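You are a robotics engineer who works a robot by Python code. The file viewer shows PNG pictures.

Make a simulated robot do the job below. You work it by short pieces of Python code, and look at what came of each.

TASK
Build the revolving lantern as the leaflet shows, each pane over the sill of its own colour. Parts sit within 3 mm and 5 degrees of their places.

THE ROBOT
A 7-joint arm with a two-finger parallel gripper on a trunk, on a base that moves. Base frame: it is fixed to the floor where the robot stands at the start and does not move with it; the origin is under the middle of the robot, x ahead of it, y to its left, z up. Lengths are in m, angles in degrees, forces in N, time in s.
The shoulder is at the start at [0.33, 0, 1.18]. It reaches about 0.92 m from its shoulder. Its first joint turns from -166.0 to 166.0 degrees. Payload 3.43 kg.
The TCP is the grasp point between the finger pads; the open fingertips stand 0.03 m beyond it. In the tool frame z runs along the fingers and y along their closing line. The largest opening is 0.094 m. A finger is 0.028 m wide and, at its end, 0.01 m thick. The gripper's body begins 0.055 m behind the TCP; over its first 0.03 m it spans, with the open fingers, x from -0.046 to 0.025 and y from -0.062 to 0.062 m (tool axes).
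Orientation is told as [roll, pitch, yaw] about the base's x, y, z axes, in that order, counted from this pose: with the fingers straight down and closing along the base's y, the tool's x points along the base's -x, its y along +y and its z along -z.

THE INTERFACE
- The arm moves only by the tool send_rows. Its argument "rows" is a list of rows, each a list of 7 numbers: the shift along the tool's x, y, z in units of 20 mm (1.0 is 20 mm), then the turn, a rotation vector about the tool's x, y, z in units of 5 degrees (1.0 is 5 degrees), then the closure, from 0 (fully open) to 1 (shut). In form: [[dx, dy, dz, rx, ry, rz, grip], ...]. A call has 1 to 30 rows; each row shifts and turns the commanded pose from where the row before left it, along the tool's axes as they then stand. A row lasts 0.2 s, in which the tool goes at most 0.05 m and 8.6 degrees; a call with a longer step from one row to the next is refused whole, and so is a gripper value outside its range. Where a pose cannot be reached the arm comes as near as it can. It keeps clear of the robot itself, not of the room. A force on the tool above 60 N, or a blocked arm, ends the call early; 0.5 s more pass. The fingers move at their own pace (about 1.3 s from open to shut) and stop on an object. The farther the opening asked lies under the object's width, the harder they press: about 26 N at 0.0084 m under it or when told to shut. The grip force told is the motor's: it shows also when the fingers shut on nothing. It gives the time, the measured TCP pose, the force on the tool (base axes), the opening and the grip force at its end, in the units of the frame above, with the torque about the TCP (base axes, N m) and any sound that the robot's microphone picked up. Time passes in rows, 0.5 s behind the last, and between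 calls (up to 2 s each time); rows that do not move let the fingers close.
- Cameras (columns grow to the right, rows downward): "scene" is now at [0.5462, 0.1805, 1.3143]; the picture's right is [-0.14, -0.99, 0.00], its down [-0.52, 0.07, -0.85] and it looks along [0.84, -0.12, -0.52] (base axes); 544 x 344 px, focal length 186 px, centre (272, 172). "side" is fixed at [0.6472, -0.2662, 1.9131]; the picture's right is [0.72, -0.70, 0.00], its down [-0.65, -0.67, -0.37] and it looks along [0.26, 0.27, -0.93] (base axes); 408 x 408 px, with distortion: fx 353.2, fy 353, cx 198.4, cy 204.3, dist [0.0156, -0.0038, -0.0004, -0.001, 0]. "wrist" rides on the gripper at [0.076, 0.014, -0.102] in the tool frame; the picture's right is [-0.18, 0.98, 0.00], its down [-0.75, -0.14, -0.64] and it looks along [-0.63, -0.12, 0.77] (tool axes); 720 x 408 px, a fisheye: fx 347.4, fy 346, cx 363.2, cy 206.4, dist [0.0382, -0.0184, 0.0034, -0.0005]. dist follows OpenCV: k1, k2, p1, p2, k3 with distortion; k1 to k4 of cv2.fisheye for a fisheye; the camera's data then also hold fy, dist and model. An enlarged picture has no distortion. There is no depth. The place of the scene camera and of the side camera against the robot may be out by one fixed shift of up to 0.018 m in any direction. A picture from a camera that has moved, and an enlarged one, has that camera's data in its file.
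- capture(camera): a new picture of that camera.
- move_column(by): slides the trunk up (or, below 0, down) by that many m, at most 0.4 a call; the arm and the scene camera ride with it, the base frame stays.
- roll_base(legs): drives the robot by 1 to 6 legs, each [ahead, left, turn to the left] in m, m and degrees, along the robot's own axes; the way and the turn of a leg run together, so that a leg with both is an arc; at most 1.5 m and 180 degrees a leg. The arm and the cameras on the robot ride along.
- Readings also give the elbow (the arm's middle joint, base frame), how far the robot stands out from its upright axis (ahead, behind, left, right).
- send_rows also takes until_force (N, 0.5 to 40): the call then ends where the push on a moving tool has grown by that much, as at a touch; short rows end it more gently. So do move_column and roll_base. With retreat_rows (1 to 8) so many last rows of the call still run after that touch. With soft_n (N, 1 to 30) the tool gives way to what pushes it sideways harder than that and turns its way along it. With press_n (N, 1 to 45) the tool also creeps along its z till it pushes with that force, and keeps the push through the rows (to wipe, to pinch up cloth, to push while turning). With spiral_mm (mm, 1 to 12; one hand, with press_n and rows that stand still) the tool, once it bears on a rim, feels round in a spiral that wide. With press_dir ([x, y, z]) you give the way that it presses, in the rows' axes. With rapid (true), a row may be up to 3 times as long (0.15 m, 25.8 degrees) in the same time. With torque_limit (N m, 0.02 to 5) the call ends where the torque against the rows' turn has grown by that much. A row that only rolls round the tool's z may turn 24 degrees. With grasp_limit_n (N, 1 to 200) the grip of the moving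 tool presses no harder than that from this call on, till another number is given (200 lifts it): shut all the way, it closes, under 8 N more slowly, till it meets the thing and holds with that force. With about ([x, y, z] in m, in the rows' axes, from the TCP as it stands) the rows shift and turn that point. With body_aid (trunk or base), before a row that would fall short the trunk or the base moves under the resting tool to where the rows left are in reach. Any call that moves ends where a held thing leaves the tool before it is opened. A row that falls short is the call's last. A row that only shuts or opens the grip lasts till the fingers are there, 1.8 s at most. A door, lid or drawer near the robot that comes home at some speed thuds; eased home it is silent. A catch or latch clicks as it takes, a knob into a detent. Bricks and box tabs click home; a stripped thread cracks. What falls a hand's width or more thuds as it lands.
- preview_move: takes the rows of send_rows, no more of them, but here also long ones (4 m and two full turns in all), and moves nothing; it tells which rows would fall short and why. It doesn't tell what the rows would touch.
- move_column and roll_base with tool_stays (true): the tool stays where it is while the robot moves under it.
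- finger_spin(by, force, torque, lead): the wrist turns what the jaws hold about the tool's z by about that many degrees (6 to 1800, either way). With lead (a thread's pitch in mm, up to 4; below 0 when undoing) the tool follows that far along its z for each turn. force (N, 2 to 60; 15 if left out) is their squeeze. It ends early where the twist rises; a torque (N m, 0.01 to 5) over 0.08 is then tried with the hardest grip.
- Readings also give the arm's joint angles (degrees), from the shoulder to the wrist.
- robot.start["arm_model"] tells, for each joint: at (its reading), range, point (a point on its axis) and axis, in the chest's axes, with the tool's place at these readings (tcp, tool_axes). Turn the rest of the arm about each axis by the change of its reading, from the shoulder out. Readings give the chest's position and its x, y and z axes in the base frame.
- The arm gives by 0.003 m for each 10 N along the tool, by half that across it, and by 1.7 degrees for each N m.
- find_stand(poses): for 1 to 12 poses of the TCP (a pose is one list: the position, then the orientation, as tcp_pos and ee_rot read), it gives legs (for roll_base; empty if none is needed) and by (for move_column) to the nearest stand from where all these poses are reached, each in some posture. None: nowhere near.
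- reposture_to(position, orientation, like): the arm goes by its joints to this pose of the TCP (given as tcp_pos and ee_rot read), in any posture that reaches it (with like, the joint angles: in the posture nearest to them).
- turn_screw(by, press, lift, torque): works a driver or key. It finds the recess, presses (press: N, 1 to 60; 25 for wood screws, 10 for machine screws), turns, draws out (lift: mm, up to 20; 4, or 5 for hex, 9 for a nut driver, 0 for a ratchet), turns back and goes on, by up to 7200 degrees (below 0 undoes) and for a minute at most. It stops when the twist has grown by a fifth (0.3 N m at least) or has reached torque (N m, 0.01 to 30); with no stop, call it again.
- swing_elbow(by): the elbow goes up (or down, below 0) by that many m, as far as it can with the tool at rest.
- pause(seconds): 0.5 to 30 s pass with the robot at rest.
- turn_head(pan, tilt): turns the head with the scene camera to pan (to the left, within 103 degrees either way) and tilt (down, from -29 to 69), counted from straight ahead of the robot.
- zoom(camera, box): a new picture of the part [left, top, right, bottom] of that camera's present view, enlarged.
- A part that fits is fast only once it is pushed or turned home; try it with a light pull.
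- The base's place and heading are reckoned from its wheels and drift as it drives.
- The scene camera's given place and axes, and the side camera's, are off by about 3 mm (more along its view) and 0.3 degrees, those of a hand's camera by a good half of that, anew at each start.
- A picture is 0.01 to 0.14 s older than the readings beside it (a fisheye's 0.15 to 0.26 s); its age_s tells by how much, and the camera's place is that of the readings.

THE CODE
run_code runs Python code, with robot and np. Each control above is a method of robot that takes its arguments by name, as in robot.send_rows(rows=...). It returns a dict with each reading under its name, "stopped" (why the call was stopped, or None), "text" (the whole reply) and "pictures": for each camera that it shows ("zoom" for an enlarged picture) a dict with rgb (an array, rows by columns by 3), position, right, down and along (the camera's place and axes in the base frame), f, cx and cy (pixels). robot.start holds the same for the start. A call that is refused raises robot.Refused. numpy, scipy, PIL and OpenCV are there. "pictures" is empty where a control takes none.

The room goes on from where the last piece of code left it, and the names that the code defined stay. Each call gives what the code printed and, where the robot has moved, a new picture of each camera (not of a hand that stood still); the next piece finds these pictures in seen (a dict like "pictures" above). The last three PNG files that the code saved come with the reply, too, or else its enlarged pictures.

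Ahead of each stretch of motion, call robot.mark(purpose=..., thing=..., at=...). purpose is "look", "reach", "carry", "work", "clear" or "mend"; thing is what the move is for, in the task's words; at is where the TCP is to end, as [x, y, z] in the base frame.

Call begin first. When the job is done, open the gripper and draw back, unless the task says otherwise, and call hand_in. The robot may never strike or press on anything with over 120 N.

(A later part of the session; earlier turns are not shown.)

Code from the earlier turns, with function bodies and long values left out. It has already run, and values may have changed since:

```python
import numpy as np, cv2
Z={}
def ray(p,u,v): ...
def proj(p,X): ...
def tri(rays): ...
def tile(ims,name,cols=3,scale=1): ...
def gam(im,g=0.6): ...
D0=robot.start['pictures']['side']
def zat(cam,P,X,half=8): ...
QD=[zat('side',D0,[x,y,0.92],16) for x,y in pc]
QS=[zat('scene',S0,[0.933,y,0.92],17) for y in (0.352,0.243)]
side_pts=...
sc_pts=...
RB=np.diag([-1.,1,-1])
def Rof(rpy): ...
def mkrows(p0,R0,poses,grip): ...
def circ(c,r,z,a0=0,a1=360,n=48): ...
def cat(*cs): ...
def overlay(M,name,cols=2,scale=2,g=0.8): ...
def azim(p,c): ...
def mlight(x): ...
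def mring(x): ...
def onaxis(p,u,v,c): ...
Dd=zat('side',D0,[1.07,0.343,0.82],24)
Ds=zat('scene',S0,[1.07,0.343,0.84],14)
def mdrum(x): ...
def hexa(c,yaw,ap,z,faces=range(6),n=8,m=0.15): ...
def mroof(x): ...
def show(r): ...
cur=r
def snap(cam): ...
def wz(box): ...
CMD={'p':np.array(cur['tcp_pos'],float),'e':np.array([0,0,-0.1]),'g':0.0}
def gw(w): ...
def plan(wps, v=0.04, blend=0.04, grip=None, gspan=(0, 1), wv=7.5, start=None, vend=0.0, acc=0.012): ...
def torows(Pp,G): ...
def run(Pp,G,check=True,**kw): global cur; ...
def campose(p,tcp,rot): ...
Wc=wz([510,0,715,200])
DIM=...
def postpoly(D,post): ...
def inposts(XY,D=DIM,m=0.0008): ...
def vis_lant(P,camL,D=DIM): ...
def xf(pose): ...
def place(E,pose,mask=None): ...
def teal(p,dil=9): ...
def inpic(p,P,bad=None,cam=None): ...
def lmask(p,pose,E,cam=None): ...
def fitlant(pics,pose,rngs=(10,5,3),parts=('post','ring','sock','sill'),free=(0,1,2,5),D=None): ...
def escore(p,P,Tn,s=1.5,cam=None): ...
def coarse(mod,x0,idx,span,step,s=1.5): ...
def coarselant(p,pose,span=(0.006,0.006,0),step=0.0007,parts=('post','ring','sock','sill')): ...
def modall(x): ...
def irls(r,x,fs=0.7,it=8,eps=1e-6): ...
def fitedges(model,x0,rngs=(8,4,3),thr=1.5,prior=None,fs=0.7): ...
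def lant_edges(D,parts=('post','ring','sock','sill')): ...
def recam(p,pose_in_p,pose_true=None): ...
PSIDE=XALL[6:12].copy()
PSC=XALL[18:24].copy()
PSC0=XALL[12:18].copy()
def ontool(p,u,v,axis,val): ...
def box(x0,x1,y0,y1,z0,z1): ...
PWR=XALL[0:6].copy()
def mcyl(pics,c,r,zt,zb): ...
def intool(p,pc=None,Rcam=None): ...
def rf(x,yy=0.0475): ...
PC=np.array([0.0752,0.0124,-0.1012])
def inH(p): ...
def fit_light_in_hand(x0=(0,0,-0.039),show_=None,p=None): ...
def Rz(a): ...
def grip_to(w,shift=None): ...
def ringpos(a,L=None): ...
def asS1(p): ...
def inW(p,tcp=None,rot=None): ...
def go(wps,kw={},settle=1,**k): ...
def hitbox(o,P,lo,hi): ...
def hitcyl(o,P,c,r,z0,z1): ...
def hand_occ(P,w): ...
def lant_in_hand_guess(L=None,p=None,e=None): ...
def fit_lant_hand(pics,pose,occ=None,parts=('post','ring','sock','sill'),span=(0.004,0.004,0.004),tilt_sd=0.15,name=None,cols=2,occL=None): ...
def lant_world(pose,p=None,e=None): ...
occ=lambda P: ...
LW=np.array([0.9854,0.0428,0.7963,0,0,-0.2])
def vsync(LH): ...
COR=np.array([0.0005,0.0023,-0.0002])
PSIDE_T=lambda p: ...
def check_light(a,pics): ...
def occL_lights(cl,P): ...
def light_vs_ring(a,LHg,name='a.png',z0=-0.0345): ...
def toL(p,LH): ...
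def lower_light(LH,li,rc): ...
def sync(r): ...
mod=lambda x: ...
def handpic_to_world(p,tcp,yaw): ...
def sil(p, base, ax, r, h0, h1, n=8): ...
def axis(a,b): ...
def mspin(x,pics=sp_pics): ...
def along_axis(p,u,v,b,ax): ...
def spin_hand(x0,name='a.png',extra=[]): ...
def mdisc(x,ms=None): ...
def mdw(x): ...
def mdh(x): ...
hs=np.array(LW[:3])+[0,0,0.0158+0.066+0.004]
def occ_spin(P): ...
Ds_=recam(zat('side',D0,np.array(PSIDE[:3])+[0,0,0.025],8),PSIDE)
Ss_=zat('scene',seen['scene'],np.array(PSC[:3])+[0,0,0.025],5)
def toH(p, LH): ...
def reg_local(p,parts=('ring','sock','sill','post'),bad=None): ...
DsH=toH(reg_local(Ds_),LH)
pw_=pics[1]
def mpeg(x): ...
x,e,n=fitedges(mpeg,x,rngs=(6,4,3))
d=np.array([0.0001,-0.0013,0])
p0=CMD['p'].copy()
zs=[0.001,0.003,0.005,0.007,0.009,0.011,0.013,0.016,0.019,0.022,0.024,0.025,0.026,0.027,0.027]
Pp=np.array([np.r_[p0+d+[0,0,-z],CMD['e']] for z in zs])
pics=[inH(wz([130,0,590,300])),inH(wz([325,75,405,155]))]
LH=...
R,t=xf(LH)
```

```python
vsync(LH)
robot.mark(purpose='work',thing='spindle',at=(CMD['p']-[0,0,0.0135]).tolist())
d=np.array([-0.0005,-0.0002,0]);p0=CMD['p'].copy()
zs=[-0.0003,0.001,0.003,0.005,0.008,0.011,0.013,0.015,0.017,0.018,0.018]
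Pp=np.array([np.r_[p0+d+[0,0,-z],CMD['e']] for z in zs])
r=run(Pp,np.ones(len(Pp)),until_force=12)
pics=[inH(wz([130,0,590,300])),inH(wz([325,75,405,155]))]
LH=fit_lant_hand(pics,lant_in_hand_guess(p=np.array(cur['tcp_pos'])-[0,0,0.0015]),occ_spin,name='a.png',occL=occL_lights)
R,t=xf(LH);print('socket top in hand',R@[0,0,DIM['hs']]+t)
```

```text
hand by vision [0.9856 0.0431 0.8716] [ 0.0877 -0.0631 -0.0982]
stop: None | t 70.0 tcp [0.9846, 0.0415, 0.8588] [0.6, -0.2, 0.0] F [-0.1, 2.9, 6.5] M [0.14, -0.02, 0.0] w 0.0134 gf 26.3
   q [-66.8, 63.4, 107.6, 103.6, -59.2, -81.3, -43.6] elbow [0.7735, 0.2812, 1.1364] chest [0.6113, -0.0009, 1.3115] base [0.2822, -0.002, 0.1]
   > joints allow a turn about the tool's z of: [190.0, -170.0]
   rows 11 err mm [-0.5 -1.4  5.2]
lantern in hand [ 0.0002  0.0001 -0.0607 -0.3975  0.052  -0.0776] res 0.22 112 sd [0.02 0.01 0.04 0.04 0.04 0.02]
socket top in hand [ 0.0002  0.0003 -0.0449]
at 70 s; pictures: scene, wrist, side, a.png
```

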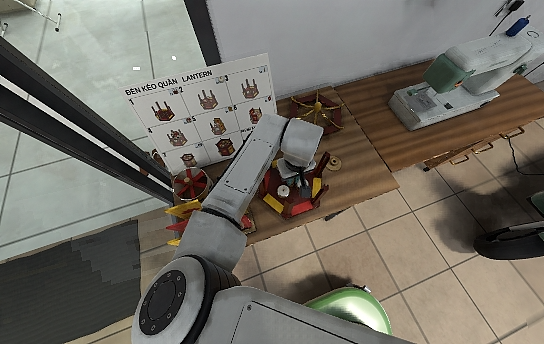

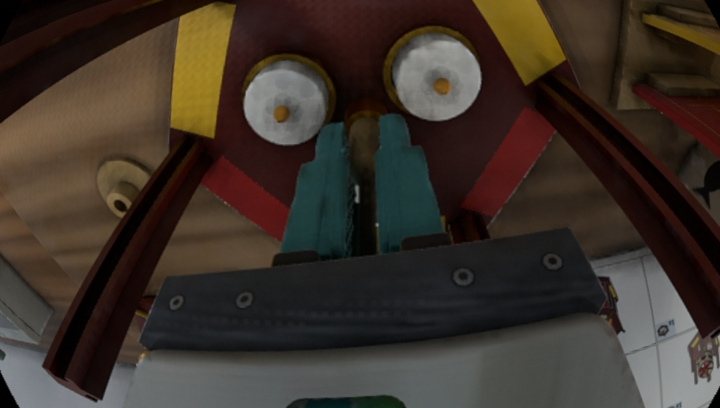

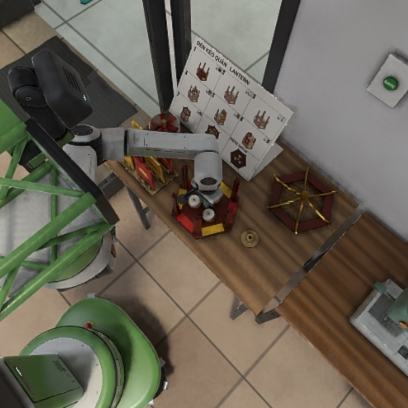

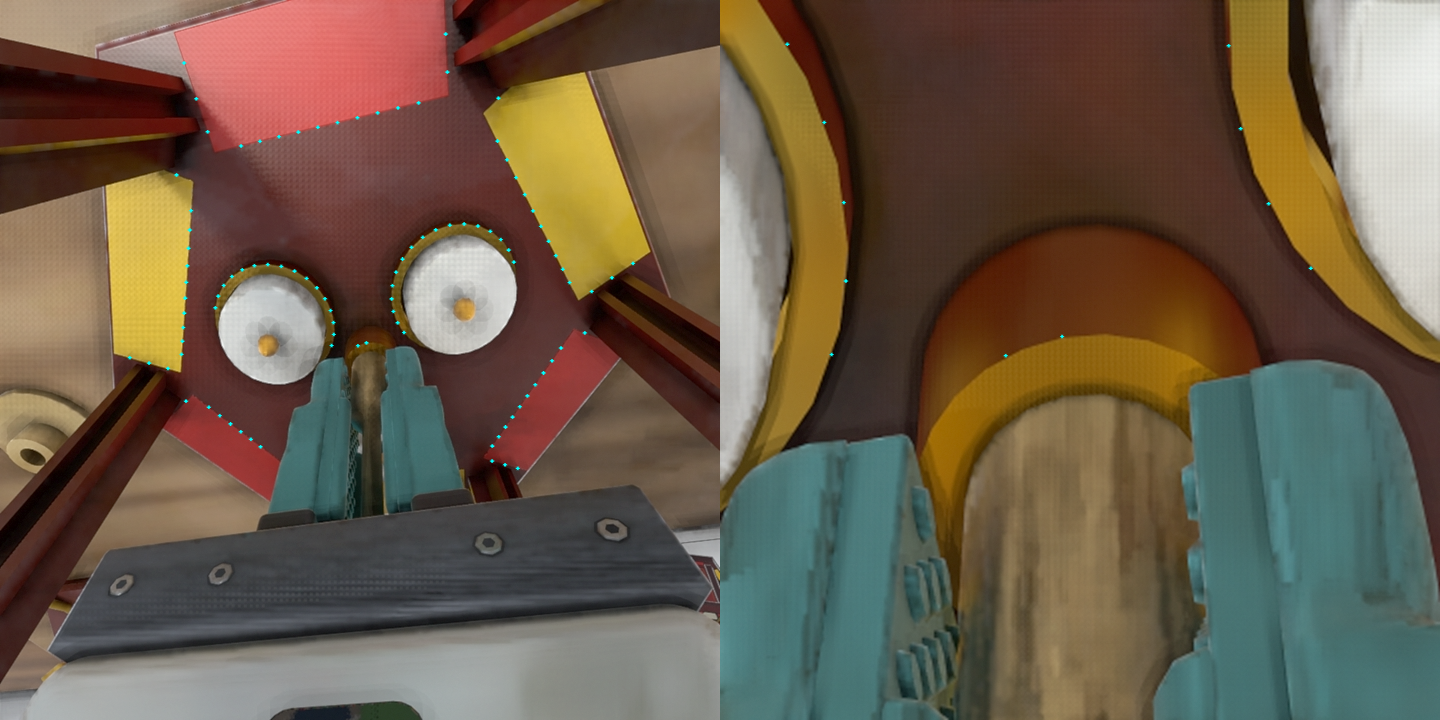

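```python
DsC=recam(Ds,PSC0);DdC=recam(Dd,PSIDE);WcC=recam(Wc,PWR)
def mdrum(x):
    c=x[:2];r,zt,rk,zk=x[2:6]; a=azim(DsC,c)
    return [(DsC,*cat(circ(c,r,zt,a+70,a+270,40),circ(c,rk,zk,n=16))),(DdC,*cat(circ(c,r,zt),circ(c,rk,zk,n=16)))]
x=coarse(mdrum,[1.081,0.3495,0.0545,0.846,0.008,0.872],(0,1,3,5),(0.002,0.002,0.003,0.003),(0.001,0.001,0.0015,0.0015))
x,e,n=fitedges(mdrum,x,rngs=(4,3,3));print('drum',x,e,n);DR=x
vsync(LH);CMD['p'][2]-=0.0025
robot.mark(purpose='clear',thing='spindle',at=(CMD['p']+[0,0,0.003]).tolist())
r=grip_to(0.034,[0,0.0005,0.0025])
g=np.r_[DR[:2]+COR[:2],DR[3]+0.004+0.032];p0=CMD['p'].copy()
robot.mark(purpose='reach',thing='drum',at=g.tolist())
r=go([[p0[0],p0[1],1.0,0],[g[0],g[1],1.0,0],[g[0],g[1],g[2]+0.002,0]],blend=[0.03,0.05],settle=2)
```

```text
drum [1.0817 0.3506 0.0533 0.8468 0.0079 0.8727] 0.37 116
hand by vision [0.9852 0.0427 0.857 ] [ 0.3974 -0.0525 -0.1227]
stop: None | t 70.9 tcp [0.9847, 0.0415, 0.8583] [0.1, 0.0, -0.1] F [0.1, 0.4, 0.0] M [0.0, 0.0, -0.03] w 0.0337 gf 0.0
   q [-67.0, 63.3, 107.5, 103.4, -59.6, -81.1, -43.0] elbow [0.7712, 0.2857, 1.1305] chest [0.6115, -0.0011, 1.3113] base [0.2822, -0.0021, 0.1]
   > joints allow a turn about the tool's z of: [190.0, -170.0]
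   rows 2 err mm [-0.5 -1.7  1.3]
stop: None | t 75.1 tcp [1.08, 0.3517, 0.8887] [0.1, 0.0, 0.0] F [0.7, 0.1, -0.7] M [0.01, -0.01, -0.01] w 0.0337 gf 0.0
   q [-70.3, 70.0, 93.3, 55.8, -74.8, -76.3, 12.0] elbow [0.7639, 0.31, 1.1771] chest [0.6118, 0.0001, 1.3096] base [0.2822, -0.002, 0.1]
   > mean force: [0.17, -0.17, -0.45]
   > joints allow a turn about the tool's z of: [160.0, -190.0]
   rows 20 err mm [-2.2 -1.2  3.9]
at 75 s; pictures: scene, wrist, side
```

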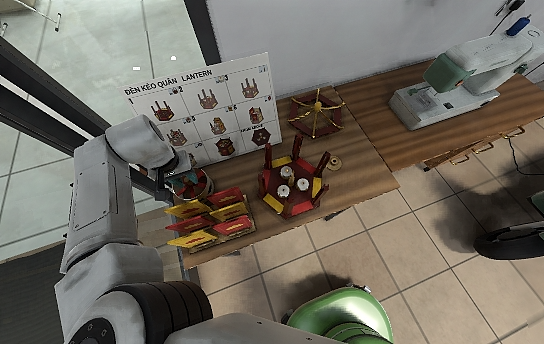

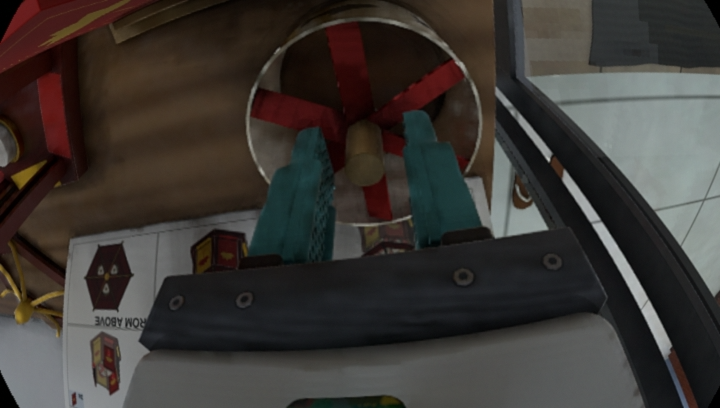

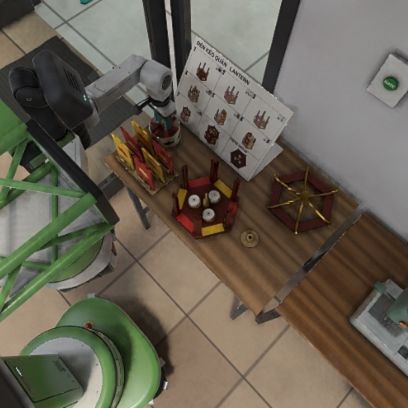

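```python
def fit_fixed(cam,pose0,half,extra_occ=None,name=None,parts=('post','ring','sock','sill')):
    P=snap(cam);p=zat(cam,P,np.array(pose0[:3])+[0,0,0.065],half)
    E=lant_edges(DIM,parts);R,t=xf(pose0);cl=R.T@(p['position']-t)
    m=lmask(p,pose0,E)&~occL_lights(cl,E[0])&~hitcyl(cl,E[0],(0,0),0.0085,0.0157,0.105)
    if extra_occ is not None: m&=~extra_occ(cl,E[0])
    mod=lambda x:[(p,*place(E,x,m))]
    x=coarse(mod,pose0,(0,1),(0.003,0.003),(0.0007,0.0007),1.0)
    x,e,n=fitedges(mod,x,rngs=(3,2,2),prior=lambda x:np.r_[(x[3:5]-pose0[3:5])/0.1,(x[2]-pose0[2])/0.001]);print(cam,x,e,n)
    if name:overlay(mod(x),name,scale=2)
    return x,P
pD,PDp=fit_fixed('side',PSIDE,44);pS,PSp=fit_fixed('scene',PSC,42)
d1=toL(zat('side',PDp,pD[:3]+[0,0,0.06],14),pD);s1=toL(zat('scene',PSp,pS[:3]+[0,0,0.06],9),pS)
def mspinL(x):
    b=np.r_[x[:2],0.016];ax=axis(x[2],x[3])
    return [(p,*cat(sil(p,b,ax,0.0075,0.004,0.033),sil(p,b,ax,0.003,0.055,0.083,12))) for p in(d1,s1)]
x,e,n=fitedges(mspinL,[0,0,0,0],rngs=(6,4,3));print('spindle',x,e,n);TIP=np.r_[x[:2]+x[2:]*0.089,0.105];print('tip',TIP)
overlay(mspinL(x),'a.png',scale=1.5)
d2=toL(zat('side',PDp,pD[:3]+[0,0,0.015],22),pD);s2=toL(zat('scene',PSp,pS[:3]+[0,0,0.015],21),pS)
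for a in(0,120,-120):
    c=Rz(a)@[0.04,0,0]
    mod=lambda x:[(p,*circ(x[:2],0.0189,x[2],azim(p,c)+80,azim(p,c)+280,30)) for p in(d2,s2)]
    x,e,n=fitedges(mod,[c[0],c[1],0.0189],rngs=(4,3,2));print('light',a,(x-c)*1000,e,n)
wd=inH(wz([225,0,505,260]))
def drum_model(x,p,bottom=True):
    R,t=xf([*x[:5],0]);E=[circ((0,0),0.0533,0,n=90),circ((0,0),0.0548,0,n=90),circ((0,0),0.0079,0.026,n=24)]
    if bottom:E.append(circ((0,0),0.0548,-0.0703,150,210,16))
    E=cat(*E);return E[0]@R.T+t,E[1]@R.T
def drum_hand(x0,pics,name='b.png',bottom=False):
    x0=np.array(x0,float);E=drum_model(x0,None,bottom);ms=[inpic(p,E[0],teal(p,4))&~hand_occ(E[0],cur['grip_width']) for p in pics]
    mod=lambda x:[(p,*[v[m] for v in drum_model(x,p,bottom)]) for p,m in zip(pics,ms)]
    x=coarse(lambda x:mod(x)[:1],x0,(0,1,2),(0.004,0.003,0.004),(0.0005,0.0005,0.001),1.5)
    x,e,n=fitedges(mod,x,rngs=(3,2,2),prior=lambda x:(x[3:5]-x0[3:5])/0.3);print('drum in hand',x,e,n,irls.sd);overlay(mod(x),name,scale=1.5);return x
xd=drum_hand([0,0,-0.039,0,0],[wd])
```

```text
side [ 0.9732  0.034   0.7925 -0.1029  0.128  -0.0083] 0.12 342
scene [ 0.9751  0.0331  0.7916 -0.1408  0.0886 -0.1218] 0.08 336
spindle [-0.0003 -0.      0.001  -0.0004] 0.33 80
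tip [-0.0002 -0.0001  0.105 ]
light 0 [ 0.2663  0.6931 18.906 ] 0.09 60
light 120 [-0.3724  0.8088 19.0399] 0.08 60
light -120 [-0.4215  0.8257 18.8405] 0.1 60
drum in hand [ 0.0004 -0.0011 -0.0388 -0.0621 -0.0092] 0.21 153 [0.     0.     0.     0.0277 0.0245]
at 75 s; pictures: a.png, b.png
```

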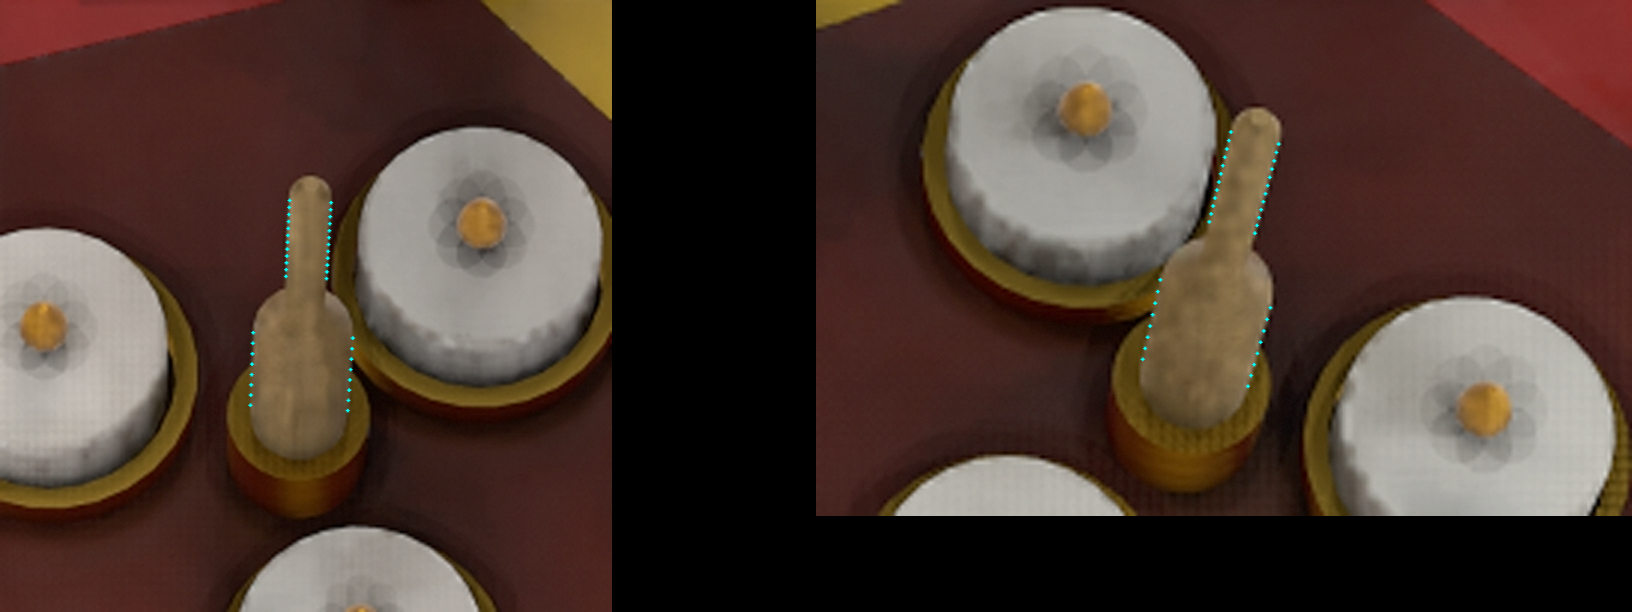

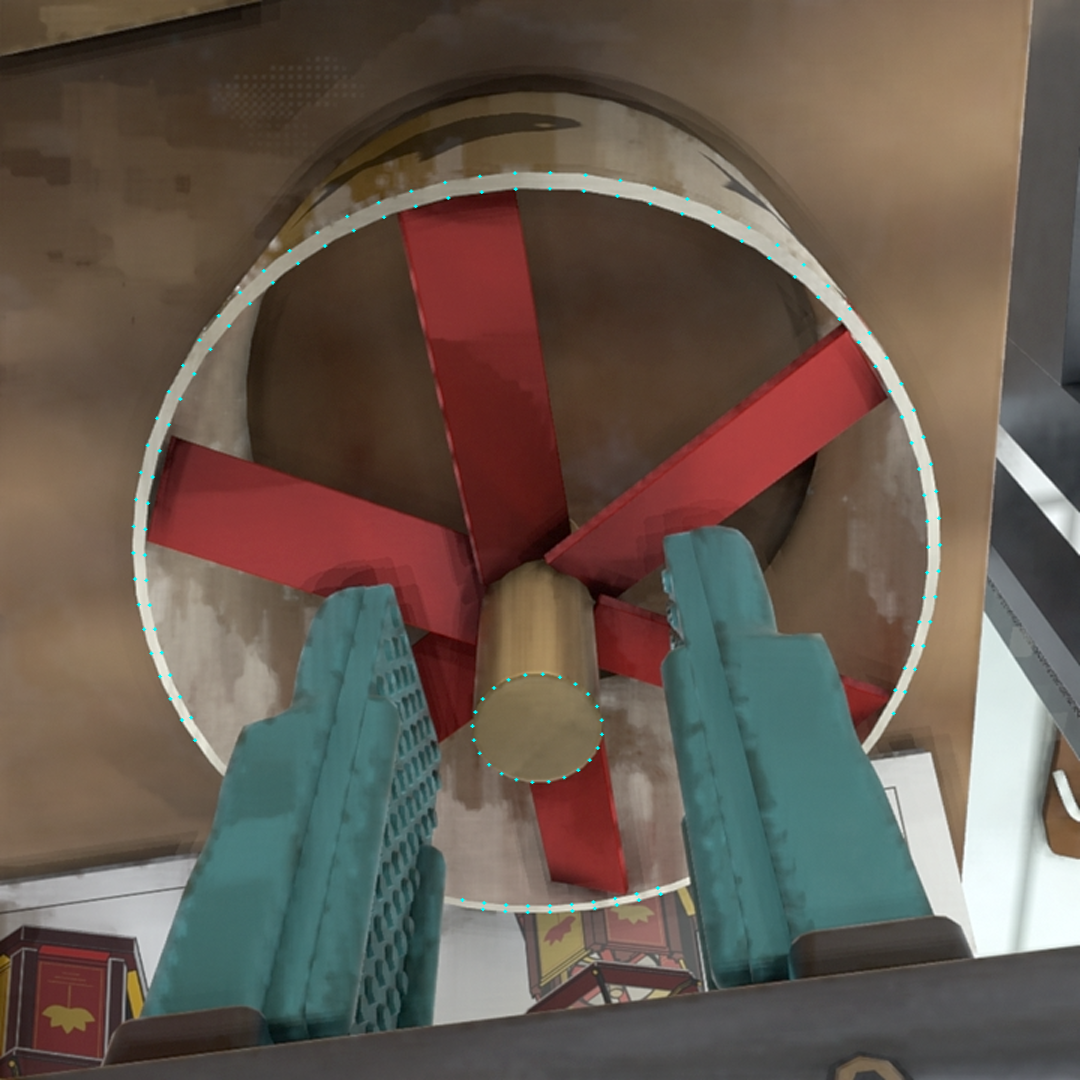

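```python
robot.mark(purpose='reach',thing='drum',at=(CMD['p']+[0.0003,-0.0011,-0.0035]).tolist())
r=grip_to(0,[0.0003,-0.0011,-0.0035])
wd=inH(wz([220,0,510,265]))
xd=drum_hand([0,0,-0.0353,0,0],[wd])
```

```text
stop: None | t 76.0 tcp [1.081, 0.3501, 0.8847] [0.1, 0.0, 0.0] F [0.6, 0.0, 0.4] M [0.02, 0.03, 0.02] w 0.0146 gf 25.9
   q [-69.9, 69.6, 93.3, 55.3, -74.6, -76.1, 12.0] elbow [0.7667, 0.3091, 1.1785] chest [0.6118, 0.0001, 1.3096] base [0.2823, -0.002, 0.1]
   > joints allow a turn about the tool's z of: [160.0, -190.0]
   rows 2 err mm [-1.5 -1.7  3.4]
drum in hand [-0.0008 -0.0001 -0.035  -0.0254 -0.0009] 0.24 133 [0.    0.    0.    0.039 0.044]
at 76 s; pictures: scene, wrist, side, b.png
```

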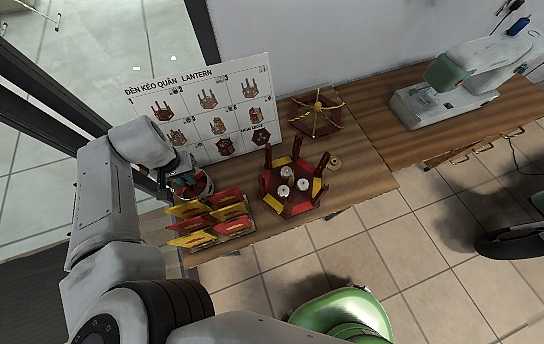

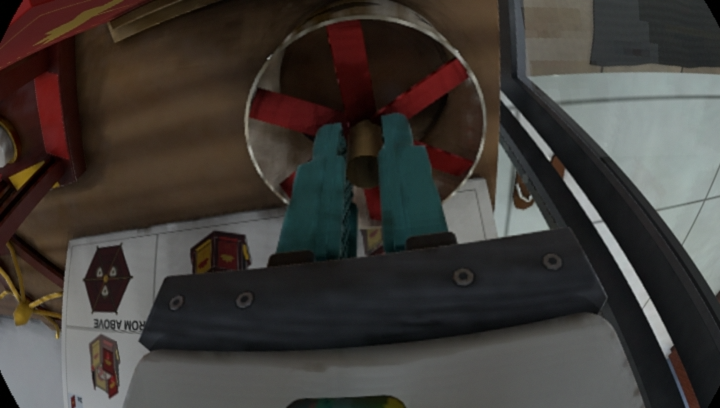

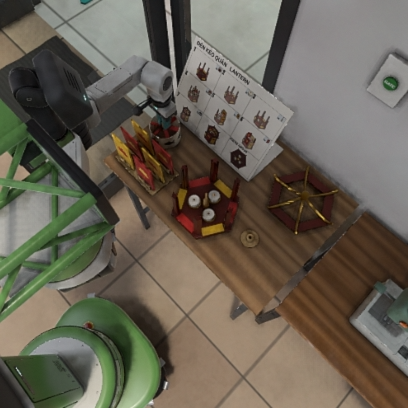

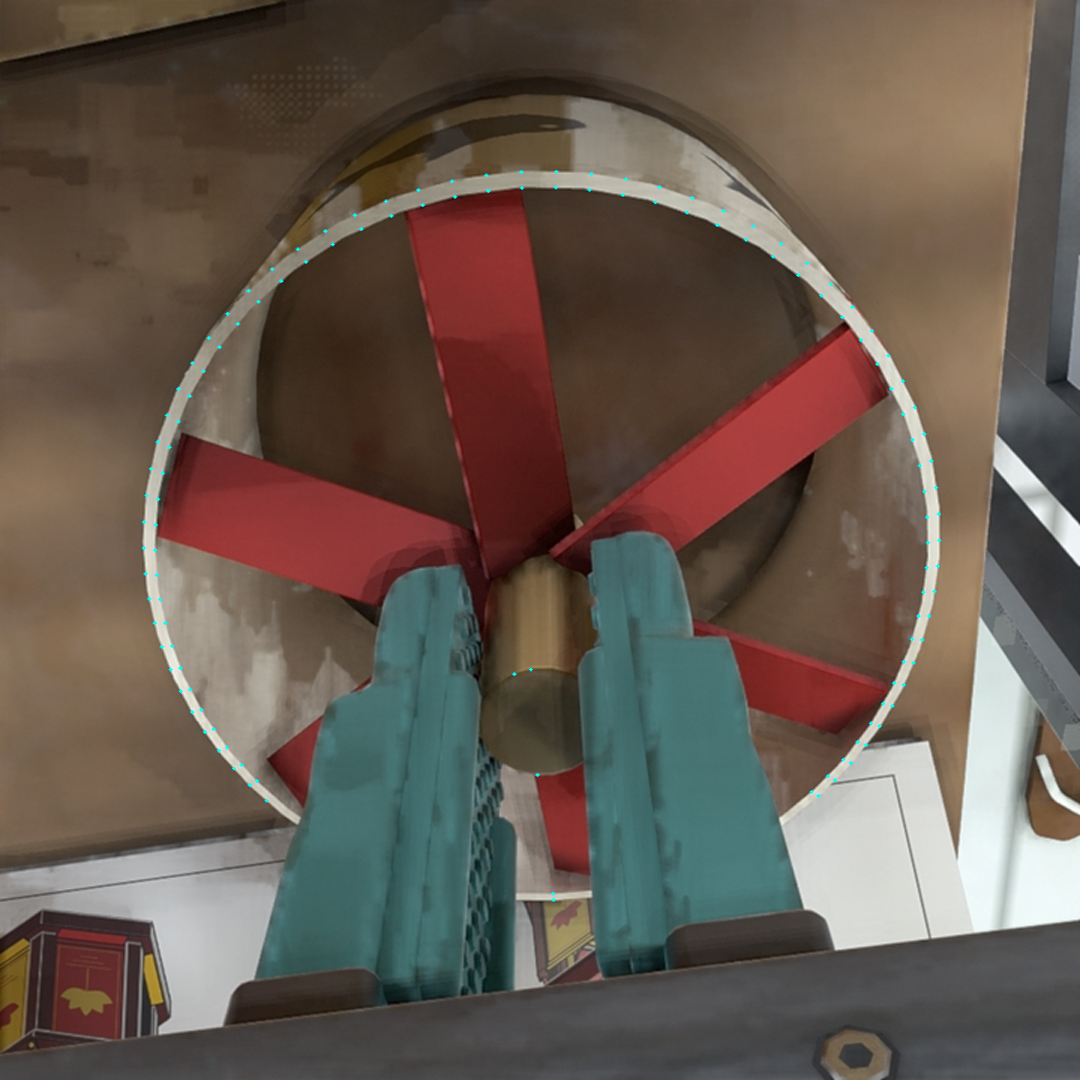

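```python
print('hub foot',along_axis(recam(Z['d_drum'],PSIDE),387/2,458/2,np.r_[DR[:2],0.8],np.array([0,0,1.])),along_axis(recam(Z['d_drum'],PSIDE),377/2,441/2,np.r_[DR[:2],0.8],np.array([0,0,1.])))
CMD['p']=np.r_[DR[:2]+COR[:2]-xd[:2],0.7763+0.0703-xd[2]]
h=np.array(LW[:3])+TIP+[0.0008,0,0.045+0.035];p0=CMD['p'].copy()
robot.mark(purpose='carry',thing='drum',at=(h-[0,0,0.035]).tolist())
r=go([[p0[0],p0[1],1.07,0],[h[0],h[1],1.07,0],[*h,0]],blend=[0.05,0.025],v=0.032,acc=0.009,settle=2)
```

```text
hub foot (np.float64(0.8173), np.float64(0.0062)) (np.float64(0.8237), np.float64(0.0077))
stop: None | t 80.9 tcp [0.9851, 0.0405, 0.9813] [0.1, 0.0, 0.0] F [-0.8, -0.4, 0.5] M [-0.02, 0.02, 0.03] w 0.0146 gf 26.2
   q [-66.2, 71.8, 96.7, 113.7, -70.7, -91.5, -48.4] elbow [0.7887, 0.3057, 1.1915] chest [0.6124, -0.0019, 1.3128] base [0.2823, -0.0021, 0.1]
   > mean force: [-0.28, -0.15, -0.35]
   > joints allow a turn about the tool's z of: [110.0, -130.0]
   rows 24 err mm [-0.9 -2.2  0. ]
at 81 s; pictures: scene, wrist, side
```

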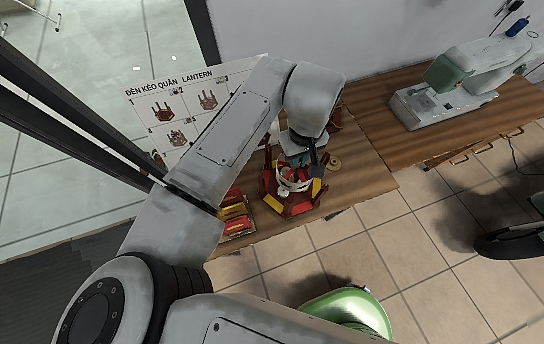

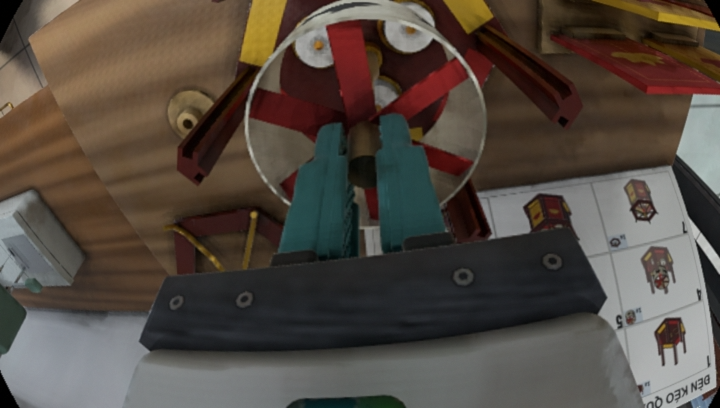

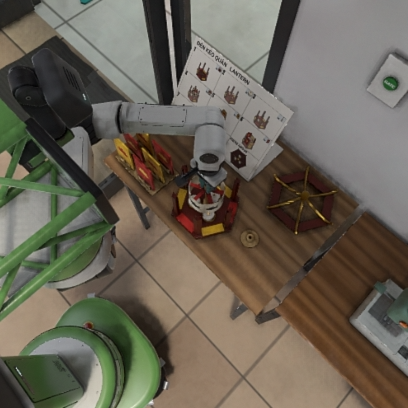

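```python
def drum_vs_tip(LHg):
    wd=inH(wz([220,0,510,265]))
    x=drum_hand([-0.0008,0,-0.035,0,0],[wd])
    pics=[inH(wz([150,0,610,260])),inH(wz([165,110,245,190])),inH(wz([515,65,595,145]))]
    LH=fit_lant_hand(pics,LHg,lambda P:hitcyl(RB@PC,P,x,0.057,x[2]-0.072,x[2]+0.001),name='a.png',occL=occL_lights,parts=('post','sill'))
    R,t=xf(LH);tip=R@TIP+t;Rd,td=xf([*x[:5],0]);mouth=Rd@[0,0,-0.026]+td
    print('tip',tip,'hub mouth',mouth,'diff',tip-mouth);return LH,x,tip,mouth
LH,xd,tip,mouth=drum_vs_tip(lant_in_hand_guess())
```

```text
drum in hand [-0.0008 -0.0001 -0.035   0.0204 -0.0016] 0.19 134 [0.     0.     0.     0.0323 0.0351]
lantern in hand [ 0.0009  0.0023 -0.185  -0.1016 -0.011  -0.068 ] res 0.15 247 sd [0.03 0.01 0.01 0.01 0.01 0.  ]
tip [ 0.0007  0.0024 -0.08  ] hub mouth [-0.0008 -0.0001 -0.061 ] diff [ 0.0015  0.0025 -0.019 ]
at 81 s; pictures: b.png, a.png
```

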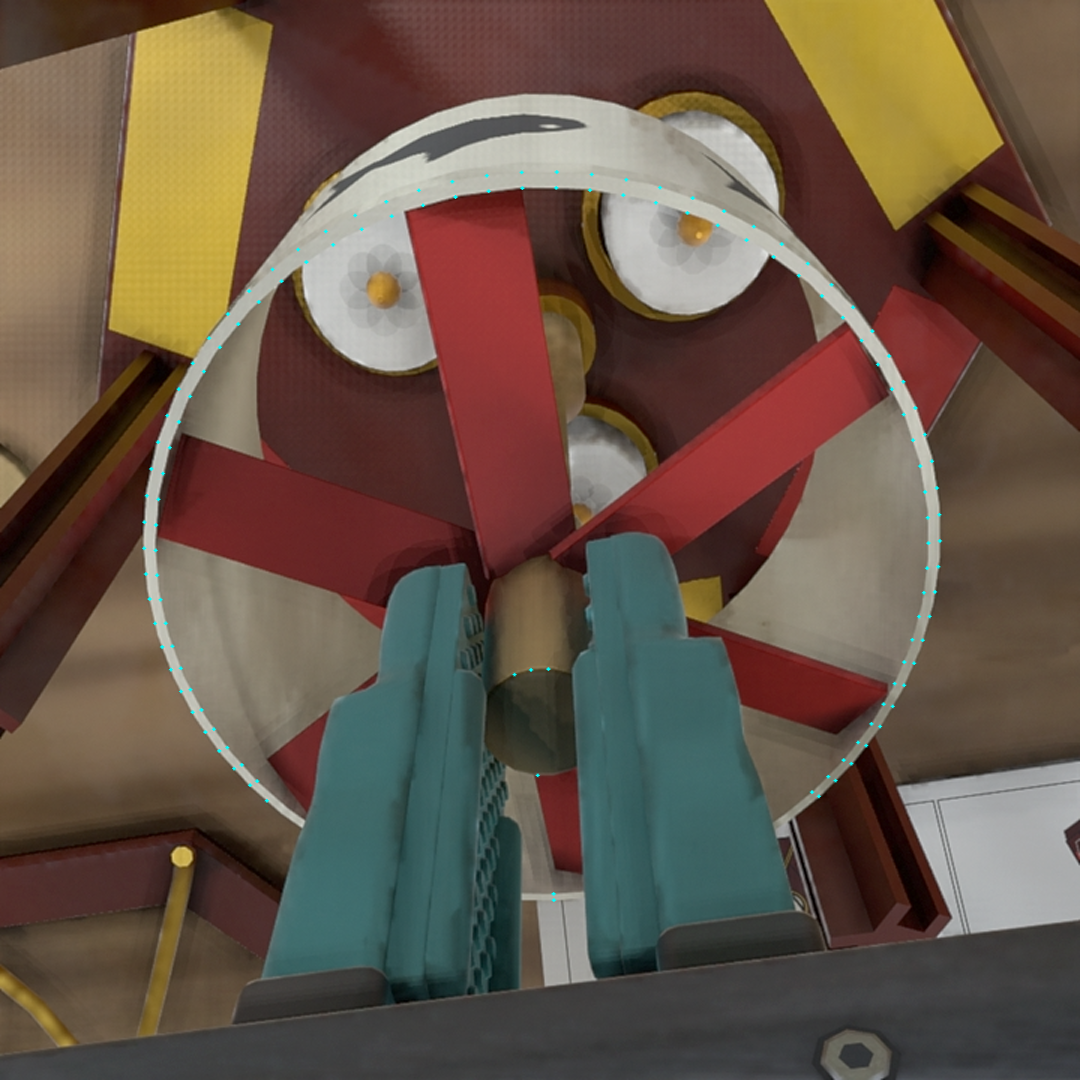

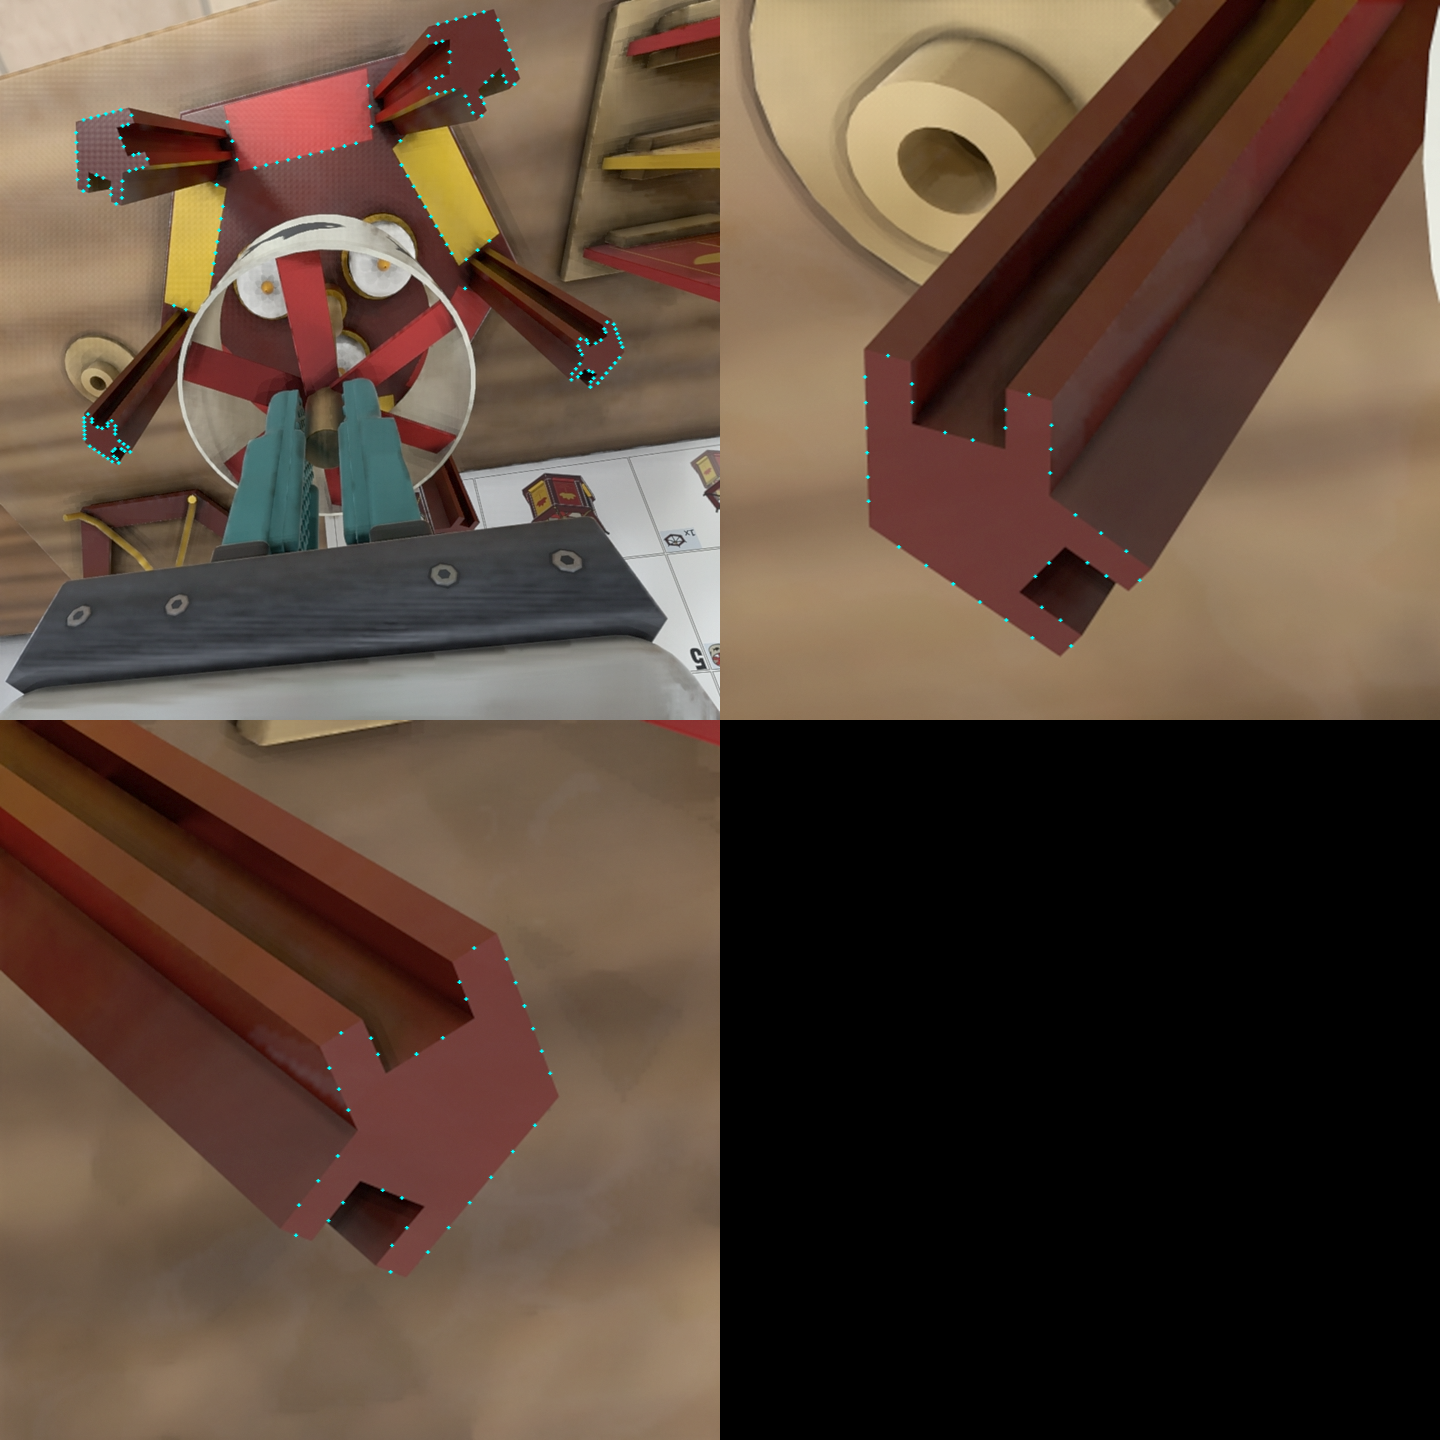

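```python
vsync(LH)
d=np.r_[(tip-mouth)[:2],0];p0=CMD['p'].copy()
zs=np.r_[0.002,0.006,0.010,0.014,np.arange(0.017,0.056,0.003)]
Pp=np.array([np.r_[p0+d*min(1,(i+1)/2)+[0,0,-z],CMD['e']] for i,z in enumerate(zs)])
r=run(Pp,np.ones(len(Pp)),until_force=4)
LH,xd,tip,mouth=drum_vs_tip(lant_in_hand_guess(p=np.array(cur['tcp_pos'])+[0,0.0,0]))
```

```text
hand by vision [0.9845 0.0405 0.9813] [ 0.1016  0.0109 -0.132 ]
stop: stopped in row 17: the force on the tool changed by as much as was asked; the commanded pose now lies on the row's line, as far along as the tool got | t 84.9 tcp [0.9867, 0.0425, 0.9371] [0.1, 0.0, 0.0] F [0.2, -0.1, 2.4] M [0.03, 0.02, 0.01] w 0.0146 gf 25.9
   q [-66.8, 69.0, 101.1, 110.1, -66.5, -87.5, -46.1] elbow [0.7811, 0.2979, 1.1717] chest [0.6113, -0.0005, 1.312] base [0.2823, -0.002, 0.1]
   > joints allow a turn about the tool's z of: [130.0, -140.0]
   > stopped in row 17: the force on the tool changed by as much as was asked; the commanded pose now lies on the row's line, as far along as the tool got
   rows 17 err mm [ 0.7 -0.5  8.8]
drum in hand [-0.0008 -0.0001 -0.035   0.0224  0.0033] 0.21 134 [0.     0.     0.     0.034  0.0377]
lantern in hand [-0.0017 -0.0005 -0.138  -0.046   0.0195 -0.1087] res 0.18 147 sd [0.02 0.02 0.01 0.01 0.01 0.01]
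tip [-0.0018 -0.0005 -0.033 ] hub mouth [-0.0008 -0.0001 -0.061 ] diff [-0.0011 -0.0004  0.028 ]
at 85 s; pictures: scene, wrist, side, b.png, a.png
```

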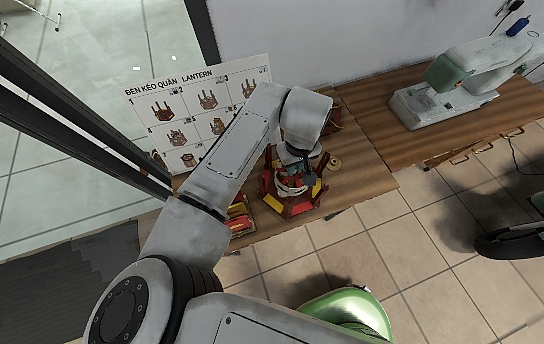

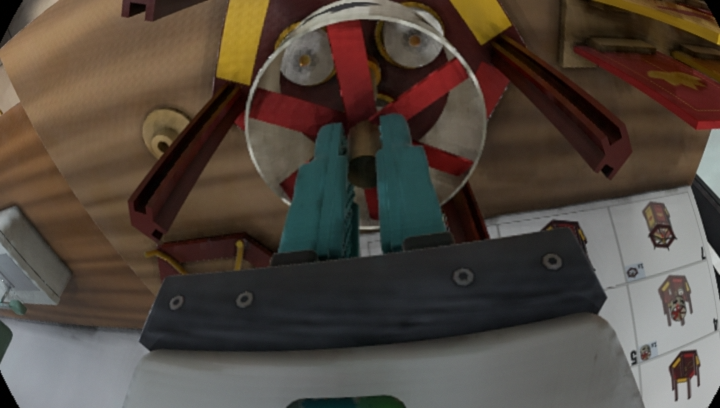

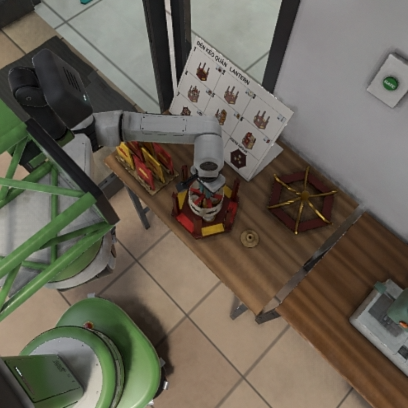

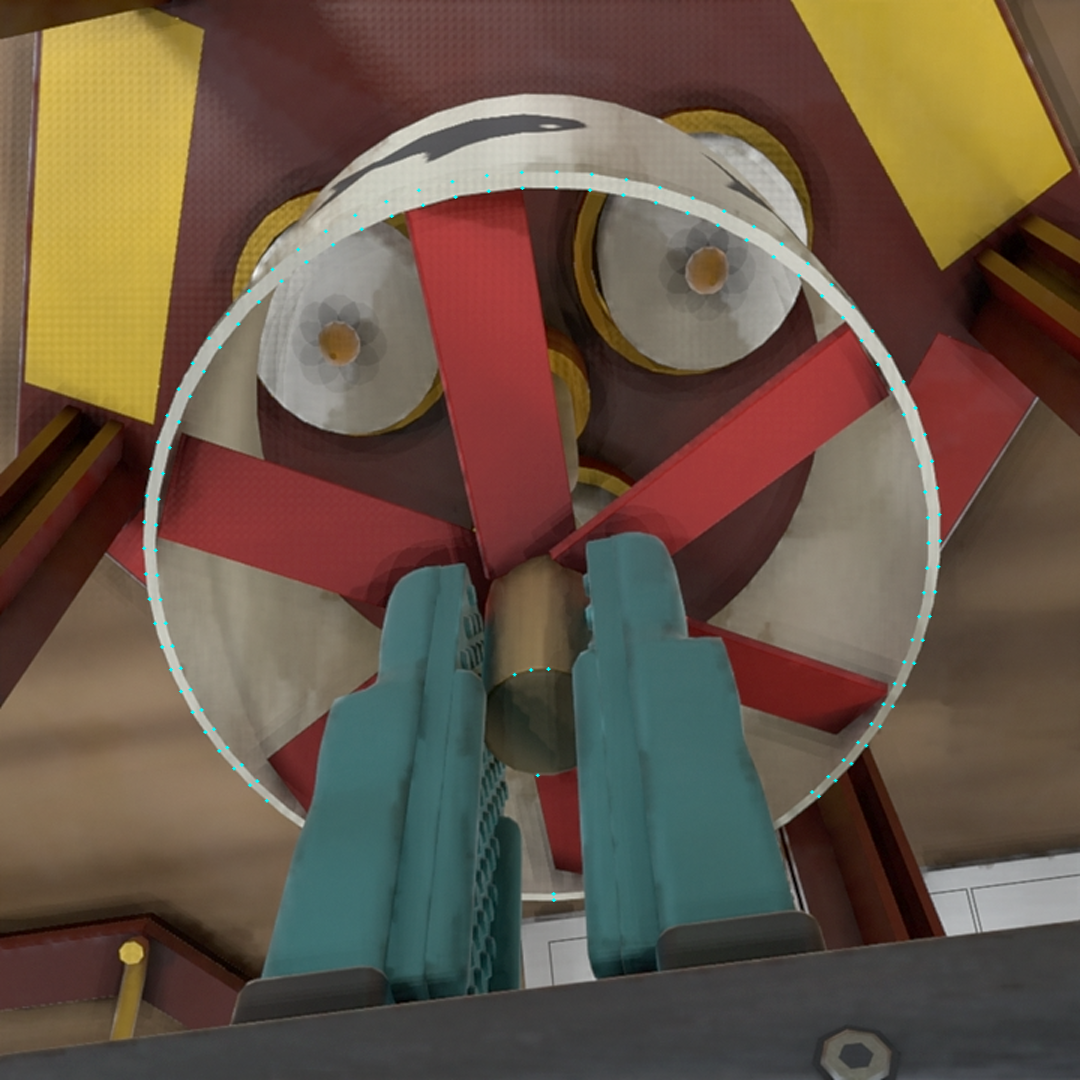

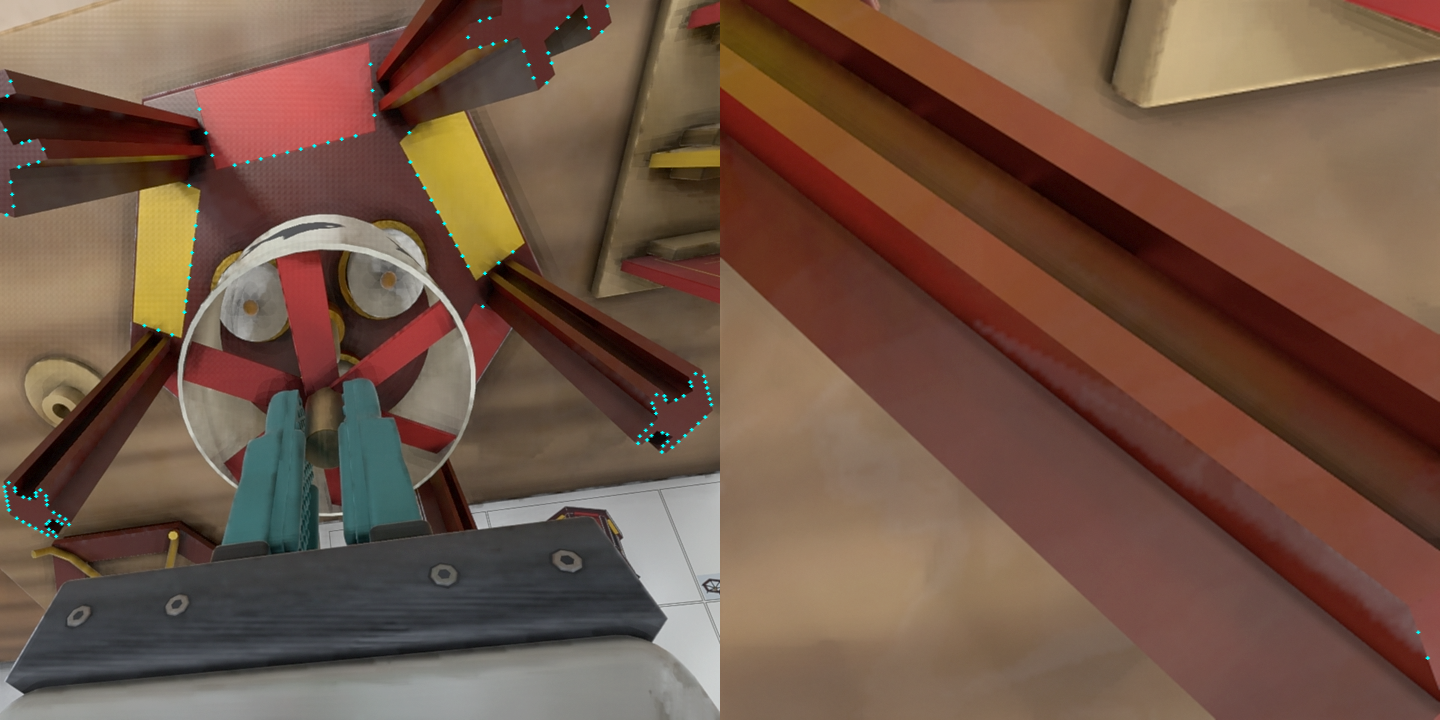

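```python
vsync(LH)
PANE=[]
for i in range(6):
    c=np.array([tri([ray(recam(QD[i],PSIDE),*side_pts[i][j]),ray(recam(QS[i//3],PSC0),sc_pts[i][j][0]/2,sc_pts[i][j][1]/2)])[0] for j in range(4)])
    w=(c[0]+c[1]-c[2]-c[3])/2;PANE.append(np.r_[c.mean(0),np.degrees(np.arctan2(-w[0],w[1]))]);print(i,PANE[-1],np.linalg.norm(w))
def facepos(a): return np.array(LW[:3])+Rz(LW[5]+a)@[DIM['a'],0,0]
PSI={0:-90,180:-90,60:-30,-120:-30,120:-150,-60:-150}
def pv(wps):
    return robot.preview_move(rows=mkrows(CMD['p'],Rof(CMD['e']),[(np.array(w[:3]),Rof([0,0,w[3]])) for w in wps],0))['text'][:220]
for a,psi in PSI.items():
    f=facepos(a)
    print(a,pv([[0.985,0.043,1.0,0],[0.94,0.25,0.99,-90],[0.94,0.25,0.93,-90],[0.94,0.25,1.10,-90],[f[0],f[1],1.10,psi],[f[0],f[1],0.94,psi]]))
```

```text
hand by vision [0.9871 0.0433 0.9343] [ 0.046  -0.0196 -0.0913]
0 [ 0.9073  0.3625  0.9221 -0.8349] 0.08619281308102575
1 [ 0.9435  0.3619  0.9219 -1.2743] 0.08685631145017511
2 [ 0.9882  0.3605  0.9222 -1.301 ] 0.08687605436335662
3 [ 0.9047  0.2525  0.922  -1.0353] 0.08655649839611655
4 [ 0.9409  0.2517  0.9219 -0.855 ] 0.08663545099716846
5 [ 0.9858  0.2505  0.9221 -1.2912] 0.08681952853656597
0 every row is in reach
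180 every row is in reach
60 every row is in reach
-120 every row is in reach
120 every row is in reach
-60 every row is in reach
at 85 s; pictures: scene, wrist, side
```

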